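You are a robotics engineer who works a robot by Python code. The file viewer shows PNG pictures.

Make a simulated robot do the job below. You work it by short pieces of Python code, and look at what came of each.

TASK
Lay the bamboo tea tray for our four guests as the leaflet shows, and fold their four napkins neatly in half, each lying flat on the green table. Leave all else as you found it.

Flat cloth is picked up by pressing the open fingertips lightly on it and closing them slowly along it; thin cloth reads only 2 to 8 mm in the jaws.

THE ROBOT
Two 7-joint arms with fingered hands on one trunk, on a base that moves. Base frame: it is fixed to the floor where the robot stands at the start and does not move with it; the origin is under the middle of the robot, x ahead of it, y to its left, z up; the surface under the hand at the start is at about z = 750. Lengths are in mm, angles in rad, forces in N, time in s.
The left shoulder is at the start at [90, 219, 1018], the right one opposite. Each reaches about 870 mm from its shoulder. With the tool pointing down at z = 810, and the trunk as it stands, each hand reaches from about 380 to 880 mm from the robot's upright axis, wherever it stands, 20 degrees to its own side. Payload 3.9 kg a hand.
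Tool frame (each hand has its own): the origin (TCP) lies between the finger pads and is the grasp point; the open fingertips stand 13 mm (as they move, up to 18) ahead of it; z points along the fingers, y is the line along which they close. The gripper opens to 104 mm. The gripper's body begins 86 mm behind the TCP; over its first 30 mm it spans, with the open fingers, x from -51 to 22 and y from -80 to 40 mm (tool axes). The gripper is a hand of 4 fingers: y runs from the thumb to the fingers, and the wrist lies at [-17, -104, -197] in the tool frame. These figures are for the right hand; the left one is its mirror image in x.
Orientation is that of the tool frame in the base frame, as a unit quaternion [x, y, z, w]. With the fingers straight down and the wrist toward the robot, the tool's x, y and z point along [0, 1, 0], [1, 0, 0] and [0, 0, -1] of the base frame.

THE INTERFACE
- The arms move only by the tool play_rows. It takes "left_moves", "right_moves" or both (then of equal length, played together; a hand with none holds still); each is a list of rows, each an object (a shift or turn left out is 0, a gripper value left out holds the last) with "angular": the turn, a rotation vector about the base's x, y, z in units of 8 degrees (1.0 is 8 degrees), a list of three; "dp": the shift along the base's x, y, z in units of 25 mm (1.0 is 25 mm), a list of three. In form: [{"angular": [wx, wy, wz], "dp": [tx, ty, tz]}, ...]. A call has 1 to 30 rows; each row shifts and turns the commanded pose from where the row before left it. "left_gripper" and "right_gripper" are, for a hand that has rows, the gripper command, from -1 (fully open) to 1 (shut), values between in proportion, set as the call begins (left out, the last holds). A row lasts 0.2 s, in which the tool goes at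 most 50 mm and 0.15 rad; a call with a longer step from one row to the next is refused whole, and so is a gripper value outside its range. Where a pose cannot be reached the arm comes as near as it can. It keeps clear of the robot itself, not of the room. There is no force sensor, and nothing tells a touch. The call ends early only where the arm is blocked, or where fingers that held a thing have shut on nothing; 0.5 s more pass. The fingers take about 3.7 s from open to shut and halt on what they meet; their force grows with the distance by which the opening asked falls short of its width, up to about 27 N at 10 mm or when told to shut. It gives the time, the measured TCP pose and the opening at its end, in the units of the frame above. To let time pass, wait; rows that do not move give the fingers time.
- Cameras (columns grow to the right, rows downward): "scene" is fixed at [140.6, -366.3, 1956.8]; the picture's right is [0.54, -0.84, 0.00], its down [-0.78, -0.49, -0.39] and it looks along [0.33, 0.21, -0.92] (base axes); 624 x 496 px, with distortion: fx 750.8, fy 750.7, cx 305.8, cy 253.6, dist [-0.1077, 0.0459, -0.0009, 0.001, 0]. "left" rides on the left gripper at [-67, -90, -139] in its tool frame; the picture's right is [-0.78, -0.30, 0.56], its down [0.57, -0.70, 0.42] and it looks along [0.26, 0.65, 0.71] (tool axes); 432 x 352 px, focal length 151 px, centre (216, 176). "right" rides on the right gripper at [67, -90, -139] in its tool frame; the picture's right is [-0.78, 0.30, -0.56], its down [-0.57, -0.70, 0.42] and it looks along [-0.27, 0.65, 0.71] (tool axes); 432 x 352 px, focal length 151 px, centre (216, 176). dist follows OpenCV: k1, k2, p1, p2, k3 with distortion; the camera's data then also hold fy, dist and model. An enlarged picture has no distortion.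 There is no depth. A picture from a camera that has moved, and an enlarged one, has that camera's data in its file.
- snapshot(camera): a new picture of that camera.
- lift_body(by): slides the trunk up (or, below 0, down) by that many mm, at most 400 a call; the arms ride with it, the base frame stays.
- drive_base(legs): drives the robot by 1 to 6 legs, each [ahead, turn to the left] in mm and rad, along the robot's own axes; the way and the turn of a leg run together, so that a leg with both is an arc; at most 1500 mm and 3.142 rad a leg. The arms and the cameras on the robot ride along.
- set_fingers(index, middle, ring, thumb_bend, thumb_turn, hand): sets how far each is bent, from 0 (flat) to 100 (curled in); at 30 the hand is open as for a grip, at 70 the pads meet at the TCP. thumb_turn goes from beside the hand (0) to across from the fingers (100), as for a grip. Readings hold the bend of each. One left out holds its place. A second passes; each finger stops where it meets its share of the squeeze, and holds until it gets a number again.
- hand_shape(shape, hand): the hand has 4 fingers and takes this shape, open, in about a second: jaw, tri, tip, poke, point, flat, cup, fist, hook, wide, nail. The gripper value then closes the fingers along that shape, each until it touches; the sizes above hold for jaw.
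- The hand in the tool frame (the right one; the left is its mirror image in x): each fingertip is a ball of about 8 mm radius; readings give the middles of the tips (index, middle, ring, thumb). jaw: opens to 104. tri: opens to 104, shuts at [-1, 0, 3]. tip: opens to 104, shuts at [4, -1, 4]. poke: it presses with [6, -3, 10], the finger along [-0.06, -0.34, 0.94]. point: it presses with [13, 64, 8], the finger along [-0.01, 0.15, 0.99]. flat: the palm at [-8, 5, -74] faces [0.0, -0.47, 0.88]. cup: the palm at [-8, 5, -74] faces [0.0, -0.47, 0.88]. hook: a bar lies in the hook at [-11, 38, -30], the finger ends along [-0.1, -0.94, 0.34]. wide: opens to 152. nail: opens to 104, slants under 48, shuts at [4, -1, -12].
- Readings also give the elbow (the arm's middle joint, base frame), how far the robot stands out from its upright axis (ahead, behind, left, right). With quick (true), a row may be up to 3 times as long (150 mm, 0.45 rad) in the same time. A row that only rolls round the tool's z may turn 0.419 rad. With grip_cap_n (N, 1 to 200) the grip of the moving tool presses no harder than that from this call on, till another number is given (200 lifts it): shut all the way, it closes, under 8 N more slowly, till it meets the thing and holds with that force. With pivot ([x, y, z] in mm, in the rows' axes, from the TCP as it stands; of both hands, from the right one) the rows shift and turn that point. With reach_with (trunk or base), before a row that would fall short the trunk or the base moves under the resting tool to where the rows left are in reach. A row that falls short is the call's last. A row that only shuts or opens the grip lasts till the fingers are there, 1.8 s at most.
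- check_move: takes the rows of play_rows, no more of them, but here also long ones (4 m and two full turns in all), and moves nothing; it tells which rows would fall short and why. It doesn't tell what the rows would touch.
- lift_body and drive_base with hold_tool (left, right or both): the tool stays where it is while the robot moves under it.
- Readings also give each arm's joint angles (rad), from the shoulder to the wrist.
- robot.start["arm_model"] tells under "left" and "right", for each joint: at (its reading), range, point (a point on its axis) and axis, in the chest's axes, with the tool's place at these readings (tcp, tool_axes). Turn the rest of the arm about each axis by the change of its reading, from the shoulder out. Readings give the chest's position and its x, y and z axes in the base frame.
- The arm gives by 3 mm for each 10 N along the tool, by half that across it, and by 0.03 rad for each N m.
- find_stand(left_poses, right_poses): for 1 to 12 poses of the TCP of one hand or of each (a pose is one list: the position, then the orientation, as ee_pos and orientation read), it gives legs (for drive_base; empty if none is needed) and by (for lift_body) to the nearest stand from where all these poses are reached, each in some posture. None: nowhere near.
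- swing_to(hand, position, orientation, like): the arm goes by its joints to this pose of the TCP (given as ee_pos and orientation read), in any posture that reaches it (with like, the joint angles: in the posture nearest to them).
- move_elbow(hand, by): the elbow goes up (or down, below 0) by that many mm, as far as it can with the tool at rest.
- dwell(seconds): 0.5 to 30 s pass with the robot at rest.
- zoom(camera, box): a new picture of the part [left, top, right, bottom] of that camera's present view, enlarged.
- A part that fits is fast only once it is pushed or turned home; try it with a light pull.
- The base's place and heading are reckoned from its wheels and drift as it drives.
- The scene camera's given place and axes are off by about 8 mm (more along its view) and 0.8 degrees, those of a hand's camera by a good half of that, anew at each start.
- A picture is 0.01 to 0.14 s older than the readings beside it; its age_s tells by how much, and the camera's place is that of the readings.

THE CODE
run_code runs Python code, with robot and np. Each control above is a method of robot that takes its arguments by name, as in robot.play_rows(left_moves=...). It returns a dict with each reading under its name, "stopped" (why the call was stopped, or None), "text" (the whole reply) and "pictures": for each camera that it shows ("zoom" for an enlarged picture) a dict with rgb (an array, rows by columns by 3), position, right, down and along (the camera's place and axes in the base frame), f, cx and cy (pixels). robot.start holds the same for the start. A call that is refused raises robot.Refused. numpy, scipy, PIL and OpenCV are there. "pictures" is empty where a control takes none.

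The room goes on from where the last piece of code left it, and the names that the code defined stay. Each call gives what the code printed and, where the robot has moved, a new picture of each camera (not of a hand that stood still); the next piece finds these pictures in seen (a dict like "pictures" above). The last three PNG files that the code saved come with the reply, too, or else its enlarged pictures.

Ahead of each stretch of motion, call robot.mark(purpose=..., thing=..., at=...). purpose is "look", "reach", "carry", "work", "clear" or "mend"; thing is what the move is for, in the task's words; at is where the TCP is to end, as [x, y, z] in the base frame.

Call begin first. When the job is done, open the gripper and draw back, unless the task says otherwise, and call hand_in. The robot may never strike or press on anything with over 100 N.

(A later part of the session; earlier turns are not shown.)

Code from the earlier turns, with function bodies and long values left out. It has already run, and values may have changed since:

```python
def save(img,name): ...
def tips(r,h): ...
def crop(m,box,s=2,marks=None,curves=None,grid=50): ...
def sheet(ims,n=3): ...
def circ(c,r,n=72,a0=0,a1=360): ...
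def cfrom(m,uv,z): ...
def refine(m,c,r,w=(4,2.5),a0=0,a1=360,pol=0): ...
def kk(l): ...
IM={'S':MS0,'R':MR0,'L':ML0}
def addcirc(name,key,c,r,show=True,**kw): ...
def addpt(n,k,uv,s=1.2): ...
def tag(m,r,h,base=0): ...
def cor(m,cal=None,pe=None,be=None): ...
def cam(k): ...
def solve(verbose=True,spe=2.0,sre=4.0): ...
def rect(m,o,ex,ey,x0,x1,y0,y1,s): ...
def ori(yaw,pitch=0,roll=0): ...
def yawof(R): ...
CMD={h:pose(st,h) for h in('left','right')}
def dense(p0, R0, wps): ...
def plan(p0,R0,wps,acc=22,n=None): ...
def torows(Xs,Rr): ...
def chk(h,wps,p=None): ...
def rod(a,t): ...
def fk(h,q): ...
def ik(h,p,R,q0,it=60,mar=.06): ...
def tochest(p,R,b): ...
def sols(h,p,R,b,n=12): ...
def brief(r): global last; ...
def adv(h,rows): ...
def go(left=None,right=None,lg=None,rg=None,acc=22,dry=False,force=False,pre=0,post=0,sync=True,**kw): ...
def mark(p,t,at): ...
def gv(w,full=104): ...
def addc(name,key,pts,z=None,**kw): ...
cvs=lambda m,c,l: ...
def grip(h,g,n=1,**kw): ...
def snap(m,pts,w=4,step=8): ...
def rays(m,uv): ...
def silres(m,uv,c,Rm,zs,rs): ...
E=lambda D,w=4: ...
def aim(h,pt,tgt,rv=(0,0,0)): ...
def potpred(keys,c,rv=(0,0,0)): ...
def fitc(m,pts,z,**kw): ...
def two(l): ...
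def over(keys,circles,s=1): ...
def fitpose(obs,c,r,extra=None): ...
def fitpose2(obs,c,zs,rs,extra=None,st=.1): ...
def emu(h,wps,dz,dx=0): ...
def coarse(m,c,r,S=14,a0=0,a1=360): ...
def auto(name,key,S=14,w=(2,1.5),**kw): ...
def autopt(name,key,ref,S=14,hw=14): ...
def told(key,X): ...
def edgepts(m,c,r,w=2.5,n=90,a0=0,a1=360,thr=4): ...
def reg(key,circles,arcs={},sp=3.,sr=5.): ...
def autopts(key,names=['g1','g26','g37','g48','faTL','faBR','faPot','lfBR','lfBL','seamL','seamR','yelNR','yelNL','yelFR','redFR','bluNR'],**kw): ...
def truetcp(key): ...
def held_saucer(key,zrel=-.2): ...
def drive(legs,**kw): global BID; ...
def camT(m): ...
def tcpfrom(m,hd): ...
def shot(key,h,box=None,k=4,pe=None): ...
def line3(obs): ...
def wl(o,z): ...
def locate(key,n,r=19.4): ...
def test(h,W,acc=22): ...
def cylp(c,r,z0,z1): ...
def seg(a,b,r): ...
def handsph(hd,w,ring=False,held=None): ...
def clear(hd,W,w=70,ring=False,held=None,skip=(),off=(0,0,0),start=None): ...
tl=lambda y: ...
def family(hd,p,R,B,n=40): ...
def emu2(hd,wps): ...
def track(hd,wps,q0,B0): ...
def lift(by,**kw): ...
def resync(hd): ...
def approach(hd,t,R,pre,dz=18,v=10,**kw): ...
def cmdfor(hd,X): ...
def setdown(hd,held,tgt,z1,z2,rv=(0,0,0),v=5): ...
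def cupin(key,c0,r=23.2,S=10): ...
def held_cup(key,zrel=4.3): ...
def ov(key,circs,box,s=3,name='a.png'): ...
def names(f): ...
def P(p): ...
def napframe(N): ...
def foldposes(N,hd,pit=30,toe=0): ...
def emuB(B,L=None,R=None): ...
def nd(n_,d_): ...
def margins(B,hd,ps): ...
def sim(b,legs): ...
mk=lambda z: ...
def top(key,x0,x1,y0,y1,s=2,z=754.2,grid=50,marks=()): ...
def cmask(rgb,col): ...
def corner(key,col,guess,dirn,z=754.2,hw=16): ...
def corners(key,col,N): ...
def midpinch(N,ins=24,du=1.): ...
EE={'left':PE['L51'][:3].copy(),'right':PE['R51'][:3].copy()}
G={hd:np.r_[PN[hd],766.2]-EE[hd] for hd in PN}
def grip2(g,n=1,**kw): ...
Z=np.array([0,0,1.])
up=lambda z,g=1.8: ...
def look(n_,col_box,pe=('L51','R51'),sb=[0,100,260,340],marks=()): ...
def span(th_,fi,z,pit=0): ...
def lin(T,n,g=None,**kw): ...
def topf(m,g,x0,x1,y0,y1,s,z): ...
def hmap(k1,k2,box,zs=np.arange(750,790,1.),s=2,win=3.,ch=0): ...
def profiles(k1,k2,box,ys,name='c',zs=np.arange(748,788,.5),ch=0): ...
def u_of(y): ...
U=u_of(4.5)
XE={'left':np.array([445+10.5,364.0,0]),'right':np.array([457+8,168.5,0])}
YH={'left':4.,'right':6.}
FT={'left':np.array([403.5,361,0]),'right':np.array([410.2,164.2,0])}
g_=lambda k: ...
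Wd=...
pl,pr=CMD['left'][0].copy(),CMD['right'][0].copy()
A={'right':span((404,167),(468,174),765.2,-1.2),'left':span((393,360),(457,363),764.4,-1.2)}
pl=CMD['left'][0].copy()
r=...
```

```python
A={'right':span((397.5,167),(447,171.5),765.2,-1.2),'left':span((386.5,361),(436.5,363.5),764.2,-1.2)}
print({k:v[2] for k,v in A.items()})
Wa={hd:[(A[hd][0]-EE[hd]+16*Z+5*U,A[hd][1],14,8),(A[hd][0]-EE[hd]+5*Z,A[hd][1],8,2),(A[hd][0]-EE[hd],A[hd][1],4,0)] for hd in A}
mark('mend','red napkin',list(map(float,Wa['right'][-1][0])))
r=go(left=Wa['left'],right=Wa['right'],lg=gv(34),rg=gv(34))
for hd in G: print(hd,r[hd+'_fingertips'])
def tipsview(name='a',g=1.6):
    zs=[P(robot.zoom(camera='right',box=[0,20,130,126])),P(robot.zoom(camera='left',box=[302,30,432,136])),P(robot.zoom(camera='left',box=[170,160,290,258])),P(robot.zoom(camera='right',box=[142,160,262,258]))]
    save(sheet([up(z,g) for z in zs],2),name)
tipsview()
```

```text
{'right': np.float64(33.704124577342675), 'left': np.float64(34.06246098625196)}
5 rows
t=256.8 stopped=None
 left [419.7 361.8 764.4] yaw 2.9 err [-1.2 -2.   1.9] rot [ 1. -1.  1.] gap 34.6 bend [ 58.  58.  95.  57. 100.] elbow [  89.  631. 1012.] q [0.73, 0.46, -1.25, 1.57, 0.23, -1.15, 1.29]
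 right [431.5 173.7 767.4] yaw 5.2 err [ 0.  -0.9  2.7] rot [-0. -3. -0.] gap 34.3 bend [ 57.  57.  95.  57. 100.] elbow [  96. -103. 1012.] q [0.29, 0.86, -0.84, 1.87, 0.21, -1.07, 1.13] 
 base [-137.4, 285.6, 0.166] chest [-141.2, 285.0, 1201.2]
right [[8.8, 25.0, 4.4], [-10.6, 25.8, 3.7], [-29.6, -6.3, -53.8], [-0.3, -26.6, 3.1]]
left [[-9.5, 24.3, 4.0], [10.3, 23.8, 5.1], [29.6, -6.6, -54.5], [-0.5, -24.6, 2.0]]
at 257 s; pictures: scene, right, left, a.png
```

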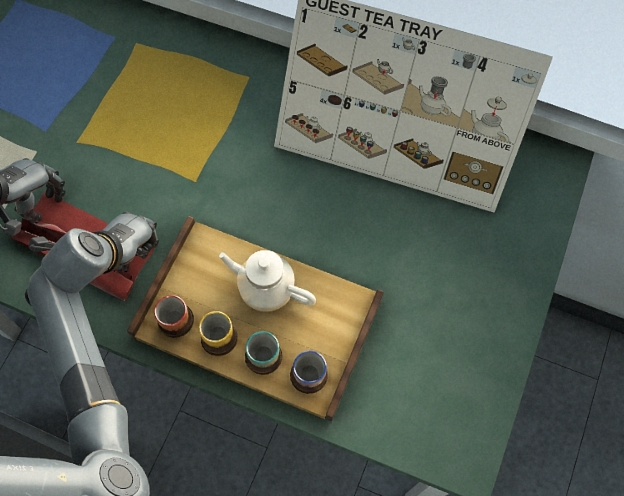

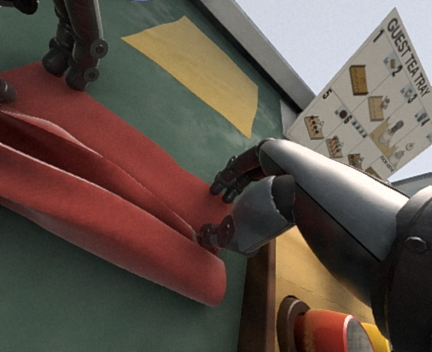

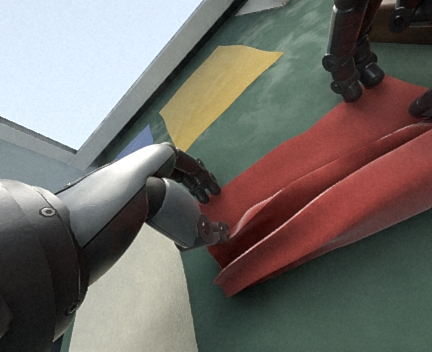

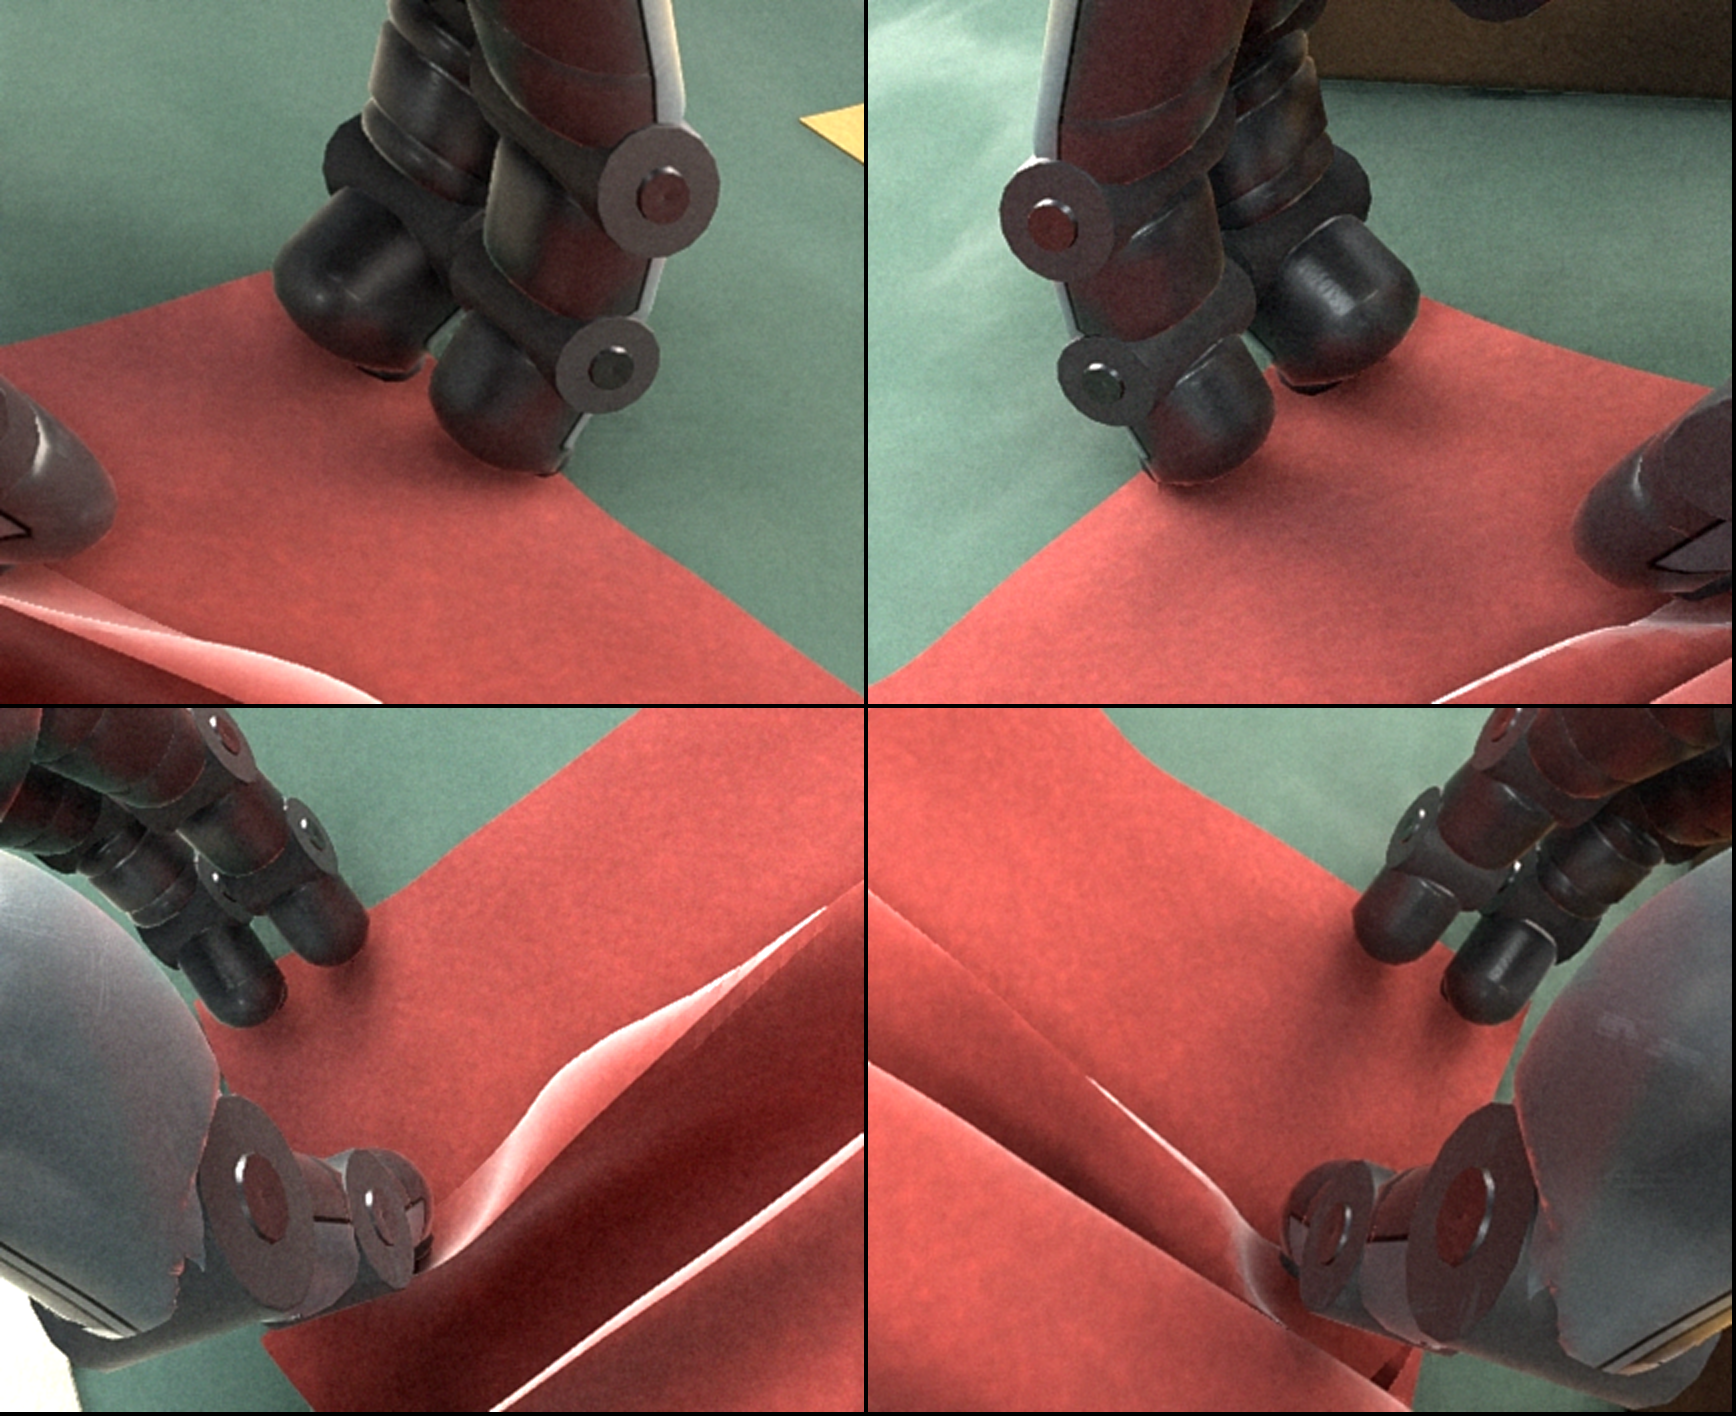

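```python
r=lin({'left':(CMD['left'][0]+14*U+.2*Z,None),'right':(CMD['right'][0]+14*U+.8*Z,None)},6,1,grip_cap_n=7)
r=grip2(1,grip_cap_n=12)
tipsview()
```

```text
t=258.5 stopped=None
 left [434.7 362.4 764.7] yaw 2.8 err [-0.2 -2.5  2. ] rot [-2. -4. -0.] gap 0.0 bend [ 69.  71.  95.  69. 100.] elbow [  95.  625. 1014.] q [0.75, 0.45, -1.24, 1.52, 0.25, -1.12, 1.27]
 right [446.  175.4 767.8] yaw 5.3 err [ 0.6 -0.3  2.3] rot [ 1. -4.  1.] gap 0.0 bend [ 68.  70.  95.  71. 100.] elbow [ 104.  -97. 1011.] q [0.32, 0.84, -0.84, 1.83, 0.24, -1.06, 1.11] 
 base [-137.4, 285.6, 0.166] chest [-140.7, 285.0, 1201.2]
left [[-7.4, 7.9, 3.2], [11.0, 4.0, 4.9], [29.6, -6.6, -54.5], [0.6, -10.2, 3.2]]
right [[6.9, 9.0, 5.4], [-10.4, 6.1, 3.9], [-29.6, -6.3, -53.8], [0.9, -8.6, 2.4]]
t=259.2 stopped=None
 left [432.9 362.2 764.6] yaw 2.9 err [-2.  -2.7  1.9] rot [-1.  0.  1.] gap 0.0 bend [ 70.  71.  96.  70. 100.] elbow [  95.  625. 1014.] q [0.75, 0.45, -1.24, 1.52, 0.26, -1.13, 1.27]
 right [445.6 174.9 766.6] yaw 5.2 err [ 0.2 -0.8  1.1] rot [-0.  0. -0.] gap 0.0 bend [ 68.  71.  97.  70. 100.] elbow [ 104.  -97. 1011.] q [0.32, 0.84, -0.84, 1.83, 0.23, -1.06, 1.11] 
 base [-137.4, 285.6, 0.166] chest [-141.0, 284.8, 1201.1]
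left [[-7.0, 4.2, 4.4], [10.9, 0.9, 4.3], [30.4, -7.2, -55.3], [0.8, -5.7, 3.3]]
right [[7.1, 4.3, 3.4], [-11.2, 1.4, 3.5], [-29.9, -7.0, -56.9], [-1.1, -3.8, 2.9]]
at 259 s; pictures: scene, right, left, a.png
```

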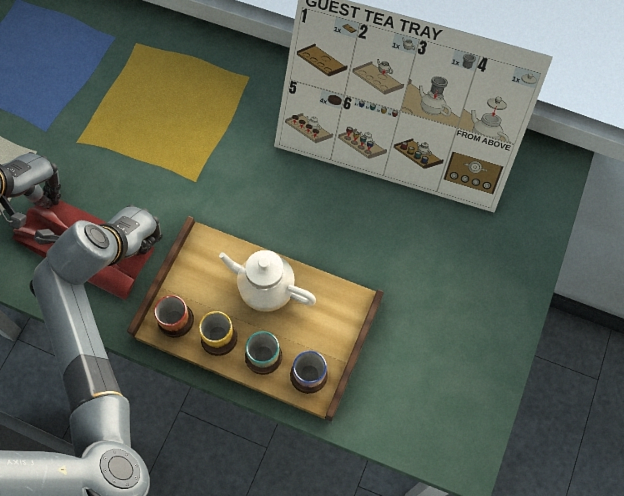

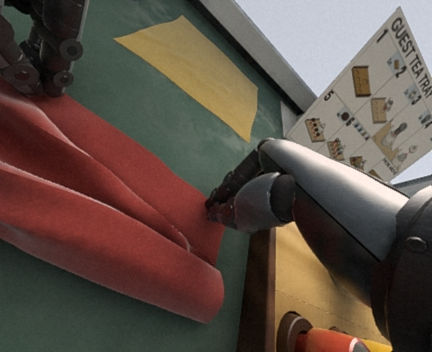

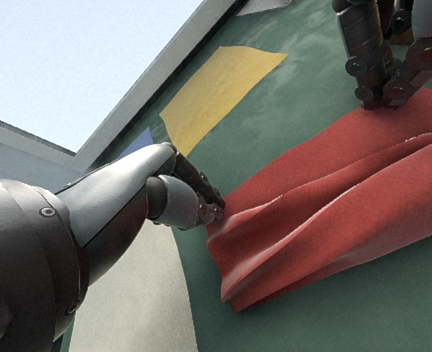

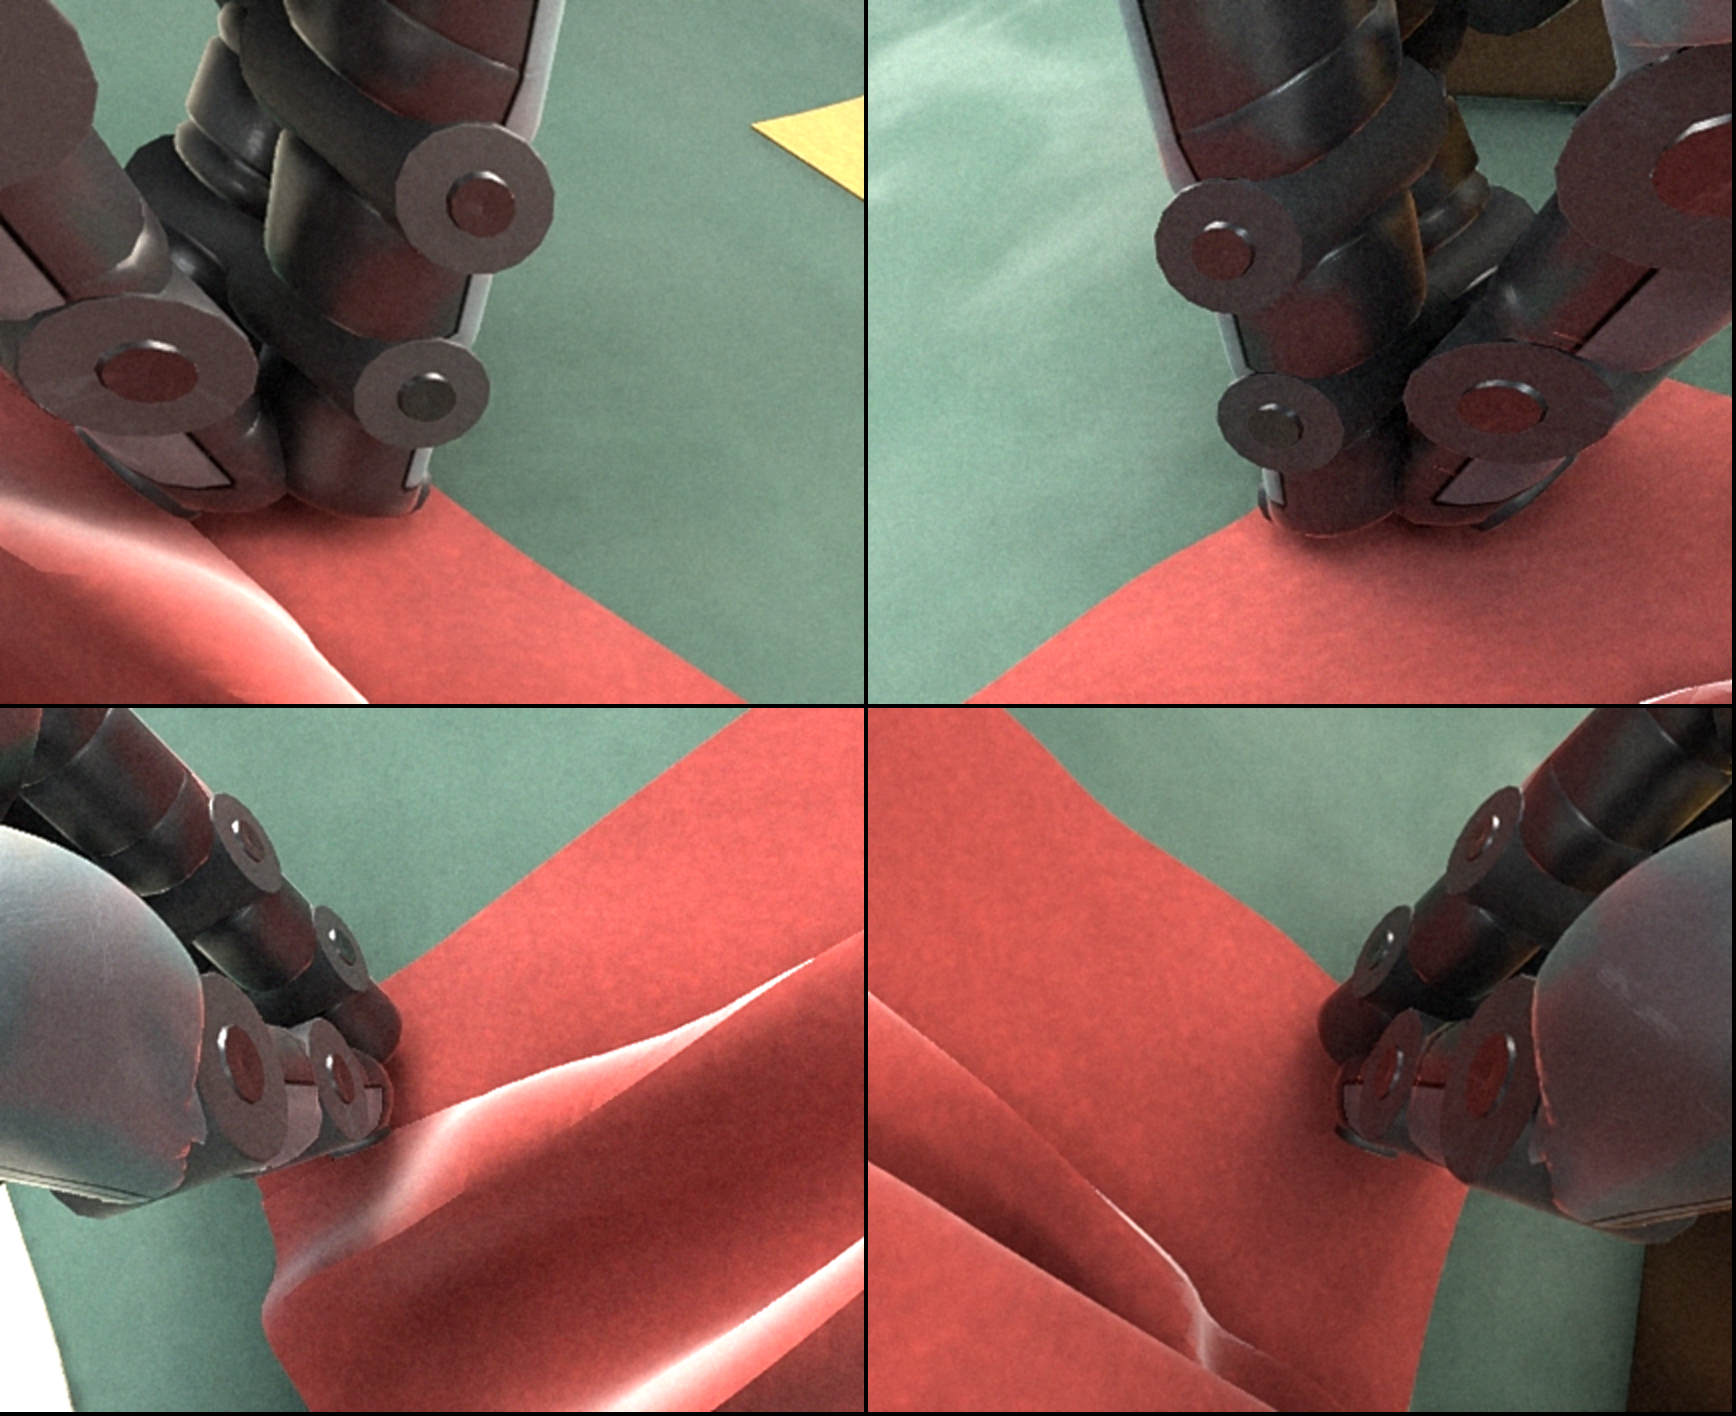

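```python
ZC={'left':764.2,'right':766.6}   # told TCP height at which upright tips touch one layer
def T3(hd,x,y,zt): p_=np.array([x,y,0.])-EE[hd];p_[2]=zt;return p_
Wd={'left':[(T3('left',412,360,ZC['left']+9),ori(3,-6),6,4),(T3('left',400,360,ZC['left']+13),ori(3,-20),14,6),(T3('left',332,356,ZC['left']+12),ori(3,-20),16,0)],
    'right':[(T3('right',425,168,ZC['right']+9),ori(5,-6),6,4),(T3('right',412,167,ZC['right']+13),ori(5,-20),14,6),(T3('right',340,161,ZC['right']+12),ori(5,-20),16,0)]}
mark('mend','red napkin',list(map(float,Wd['right'][-1][0])))
r=go(left=Wd['left'],right=Wd['right'],lg=gv(44),rg=gv(44),acc=12)
look(74,(260,480,100,420))
```

```text
16 rows
t=262.9 stopped=None
 left [340.4 356.1 776.8] yaw 2.8 err [-1.  -1.5  0.6] rot [ 1. -3. -4.] gap 44.0 bend [ 53.  53.  95.  53. 100.] elbow [  87.  643. 1018.] q [0.73, 0.51, -1.2, 1.76, 0.57, -1.4, 1.21]
 right [348.7 164.9 778.4] yaw 5.2 err [-0.5 -1.4 -0.2] rot [ 2. -2.  3.] gap 43.9 bend [ 53.  53.  95.  52. 100.] elbow [  94. -122. 1031.] q [0.28, 0.95, -0.81, 2.06, 0.57, -1.34, 1.06] 
 base [-137.4, 285.6, 0.166] chest [-140.1, 284.7, 1201.2]
at 263 s; pictures: scene, right, left, a.png, b.png
```

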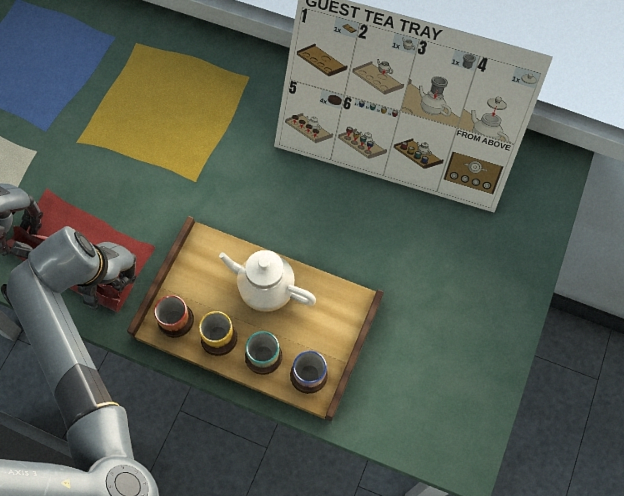

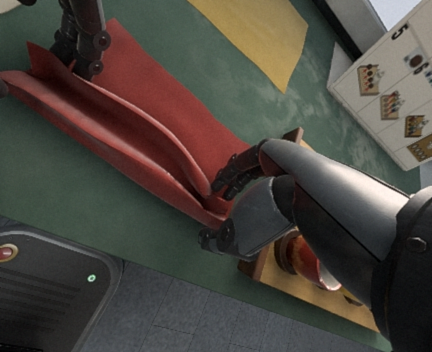

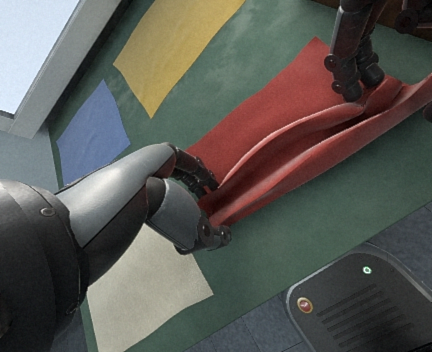

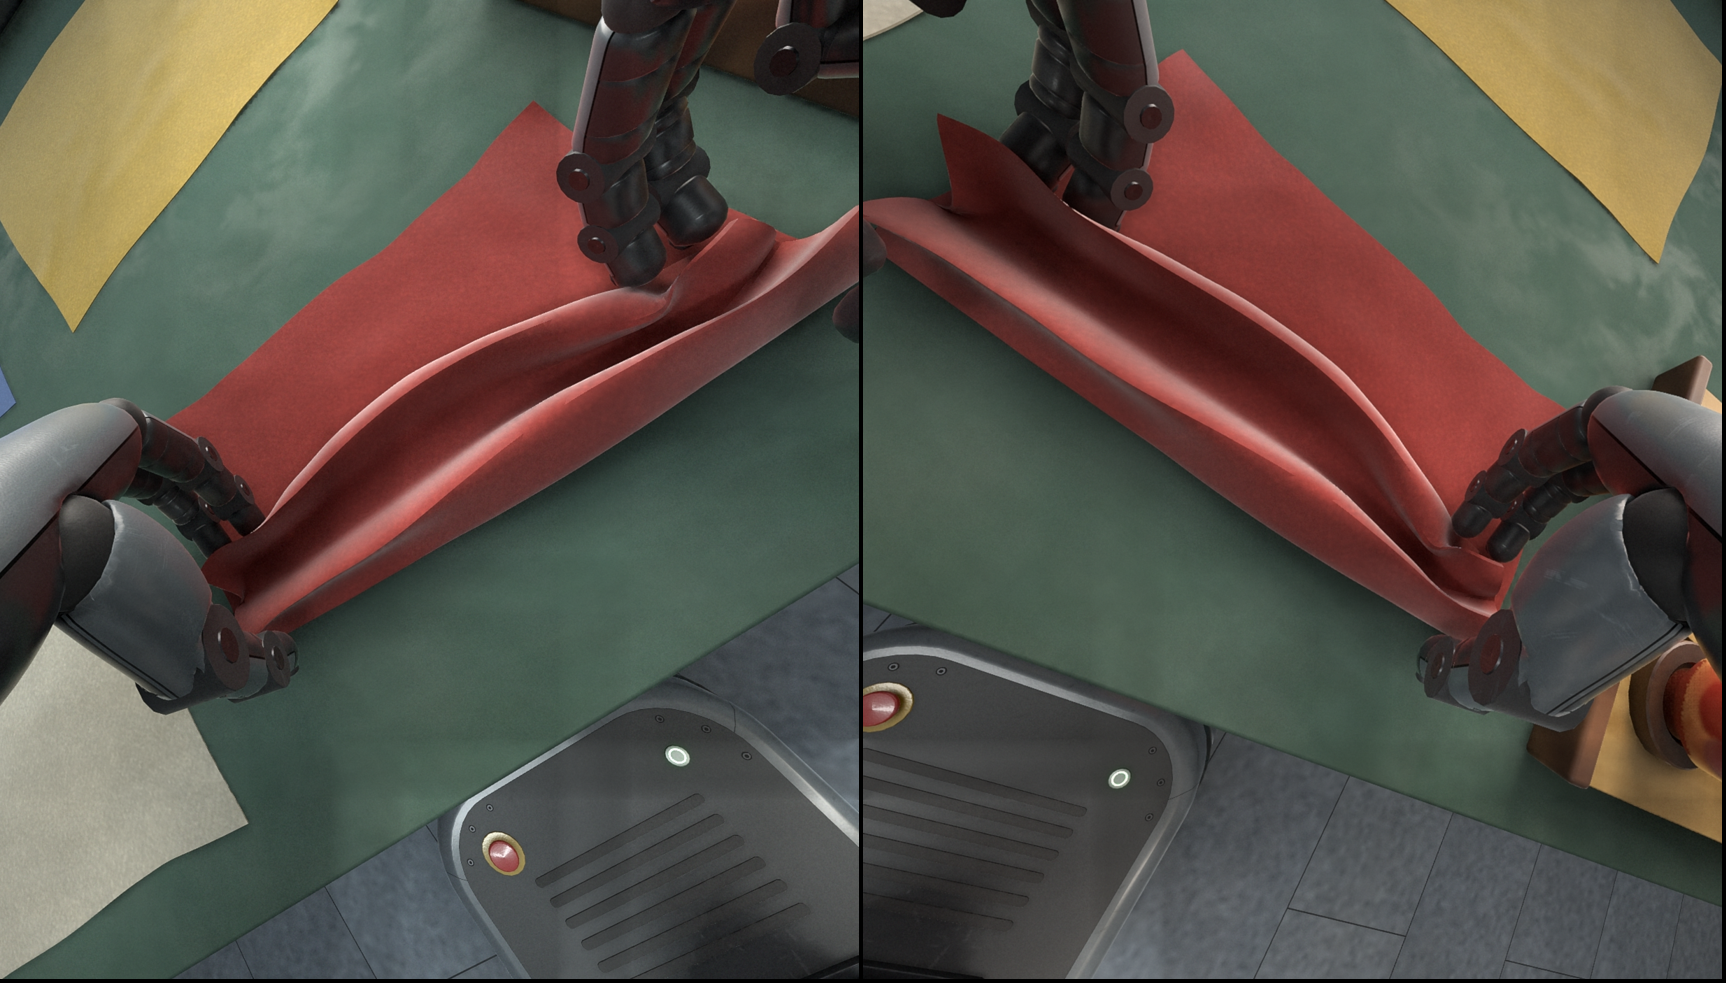

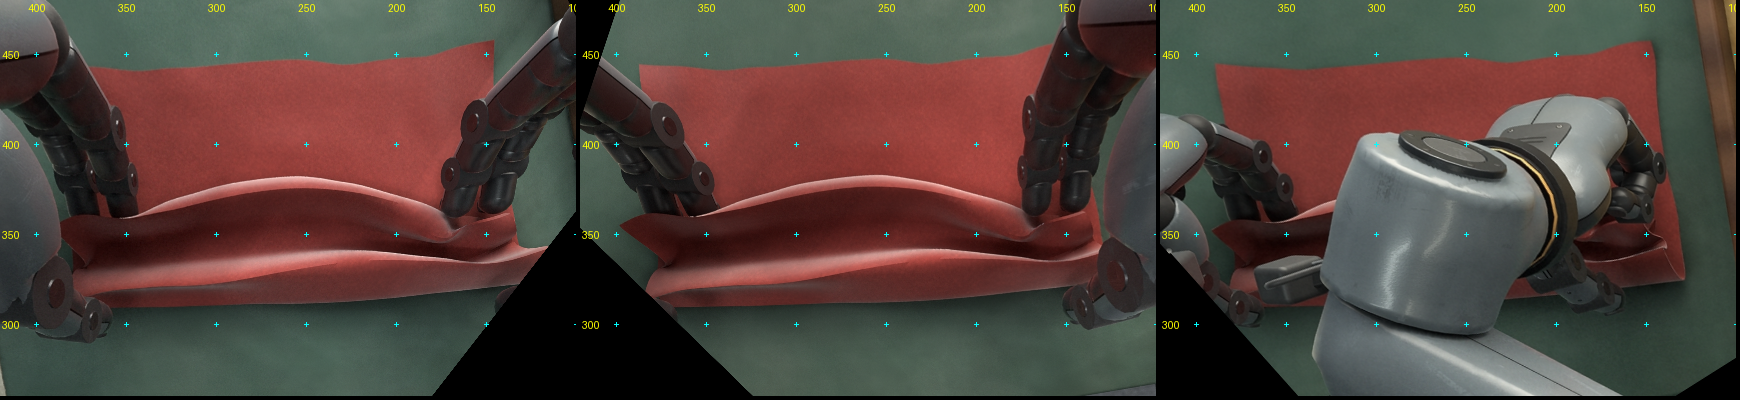

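```python
A={'right':span((380,166),(441,171),0,.2),'left':span((370,360),(431,363),0,.2)}
TA={hd:T3(hd,*A[hd][0][:2],ZC[hd]-3) for hd in A}
Wa={hd:[(CMD[hd][0]+22*Z+10*U,None,20,12),(TA[hd]+30*Z+3*U,A[hd][1],26,16),(TA[hd]+8*Z,A[hd][1],12,3),(TA[hd],A[hd][1],5,0)] for hd in A}
mark('mend','red napkin',list(map(float,TA['right'])))
r=go(left=Wa['left'],right=Wa['right'])
for hd in G: print(hd,r[hd+'_fingertips'])
tipsview()
```

```text
10 rows
t=265.5 stopped=None
 left [409.1 361.4 764. ] yaw 3.1 err [-0.8 -1.7  2.8] rot [ 0. -5.  5.] gap 44.1 bend [ 53.  53.  95.  52. 100.] elbow [  81.  636. 1007.] q [0.7, 0.48, -1.26, 1.62, 0.17, -1.16, 1.33]
 right [420.  172.5 766.6] yaw 4.9 err [ 0.3 -1.3  3. ] rot [-3. -5.  4.] gap 44.0 bend [ 54.  53.  95.  52. 100.] elbow [  87. -110. 1012.] q [0.25, 0.88, -0.85, 1.91, 0.14, -1.06, 1.18] 
 base [-137.4, 285.6, 0.166] chest [-141.4, 285.0, 1200.6]
right [[8.9, 29.4, 4.5], [-11.0, 30.4, 3.9], [-30.7, -6.5, -53.9], [0.0, -31.0, 2.7]]
left [[-9.0, 30.5, 4.1], [11.2, 30.5, 4.6], [29.2, -7.3, -53.7], [0.6, -30.6, 2.5]]
at 265 s; pictures: scene, right, left, a.png
```

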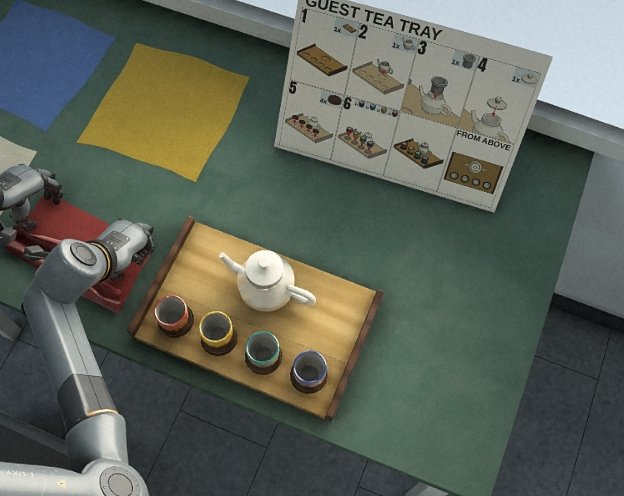

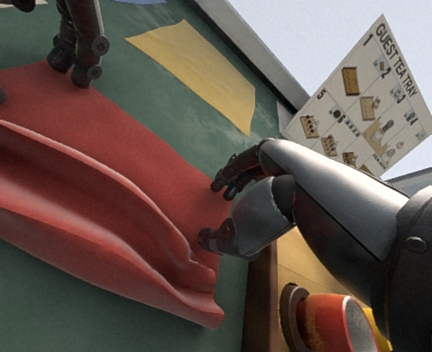

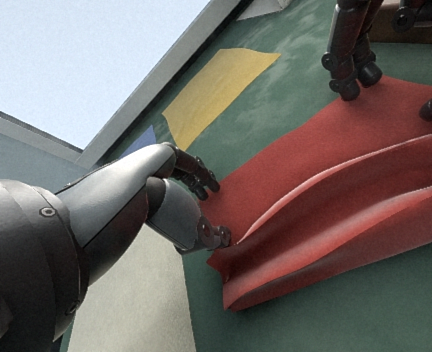

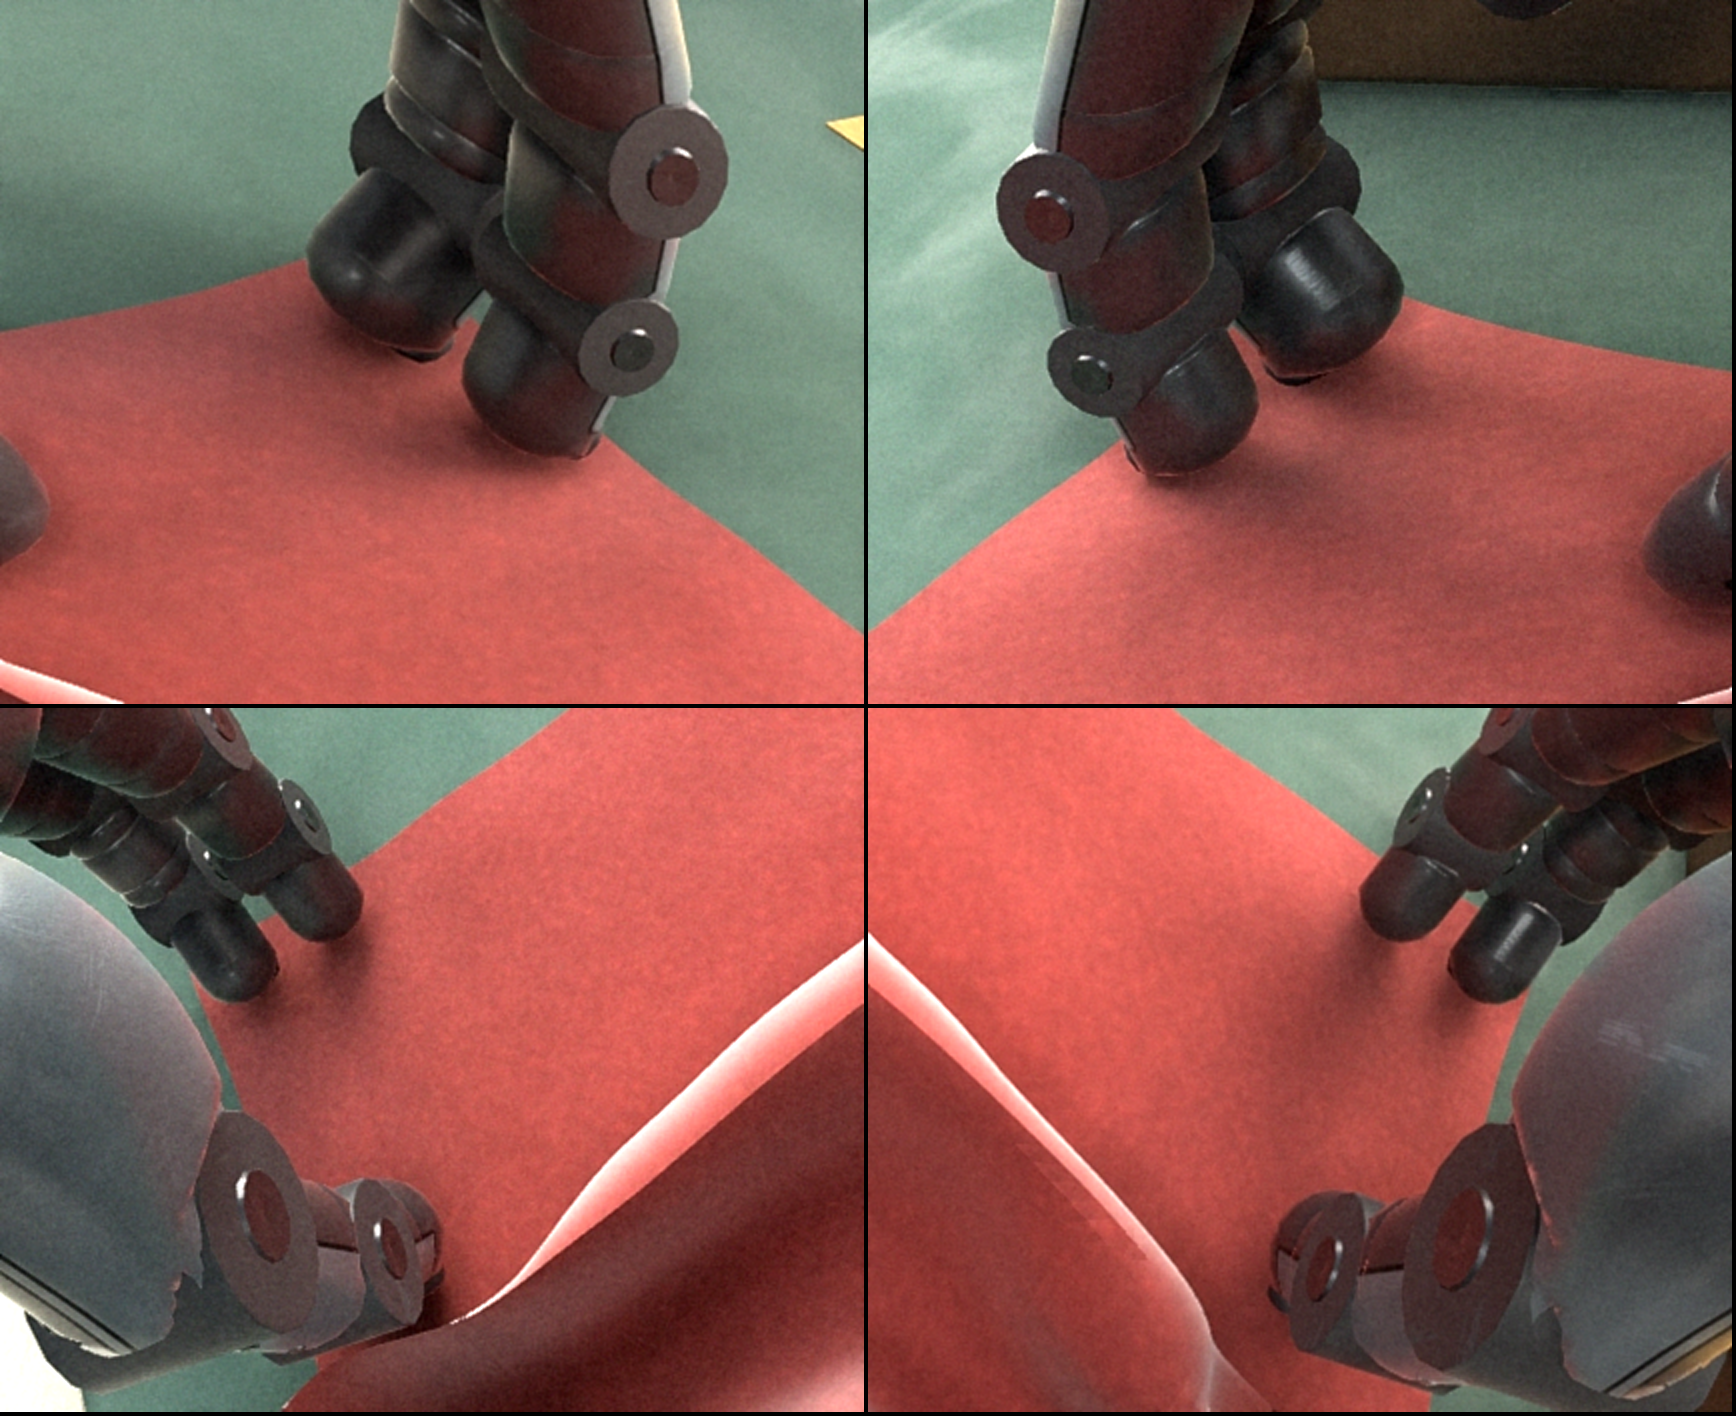

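```python
r=grip2(1,n=1,grip_cap_n=15)
tipsview('c')
look(75,(260,480,100,420))
```

```text
t=268.8 stopped=stopped in row 1 (right hand): the held thing left the tool; the commanded pose is now the measured one
 left [408.9 360.6 764.2] yaw 2.9 err [-1.  -2.5  3. ] rot [-0.  1.  2.] gap 6.0 bend [ 67.  72. 100.  68. 100.] elbow [  81.  636. 1007.] q [0.7, 0.48, -1.26, 1.62, 0.18, -1.16, 1.33]
 right [418.1 173.9 766.9] yaw 4.9 err [-1.6  0.1  3.3] rot [ 1. -4.  5.] gap 0.2 bend [ 59.  72.  95.  70. 100.] elbow [  86. -110. 1012.] q [0.25, 0.88, -0.85, 1.92, 0.15, -1.06, 1.18] 
 base [-137.5, 285.6, 0.166] chest [-141.3, 284.7, 1200.4]
left [[-8.2, 15.2, 1.7], [11.1, 0.1, 4.1], [29.8, -6.2, -64.3], [-2.3, -5.4, 1.4]]
right [[8.9, 23.0, 3.9], [-11.1, -0.1, 4.3], [-30.7, -6.5, -53.9], [0.7, -4.2, 2.9]]
at 270 s; pictures: scene, right, left, c.png, a.png, b.png
```

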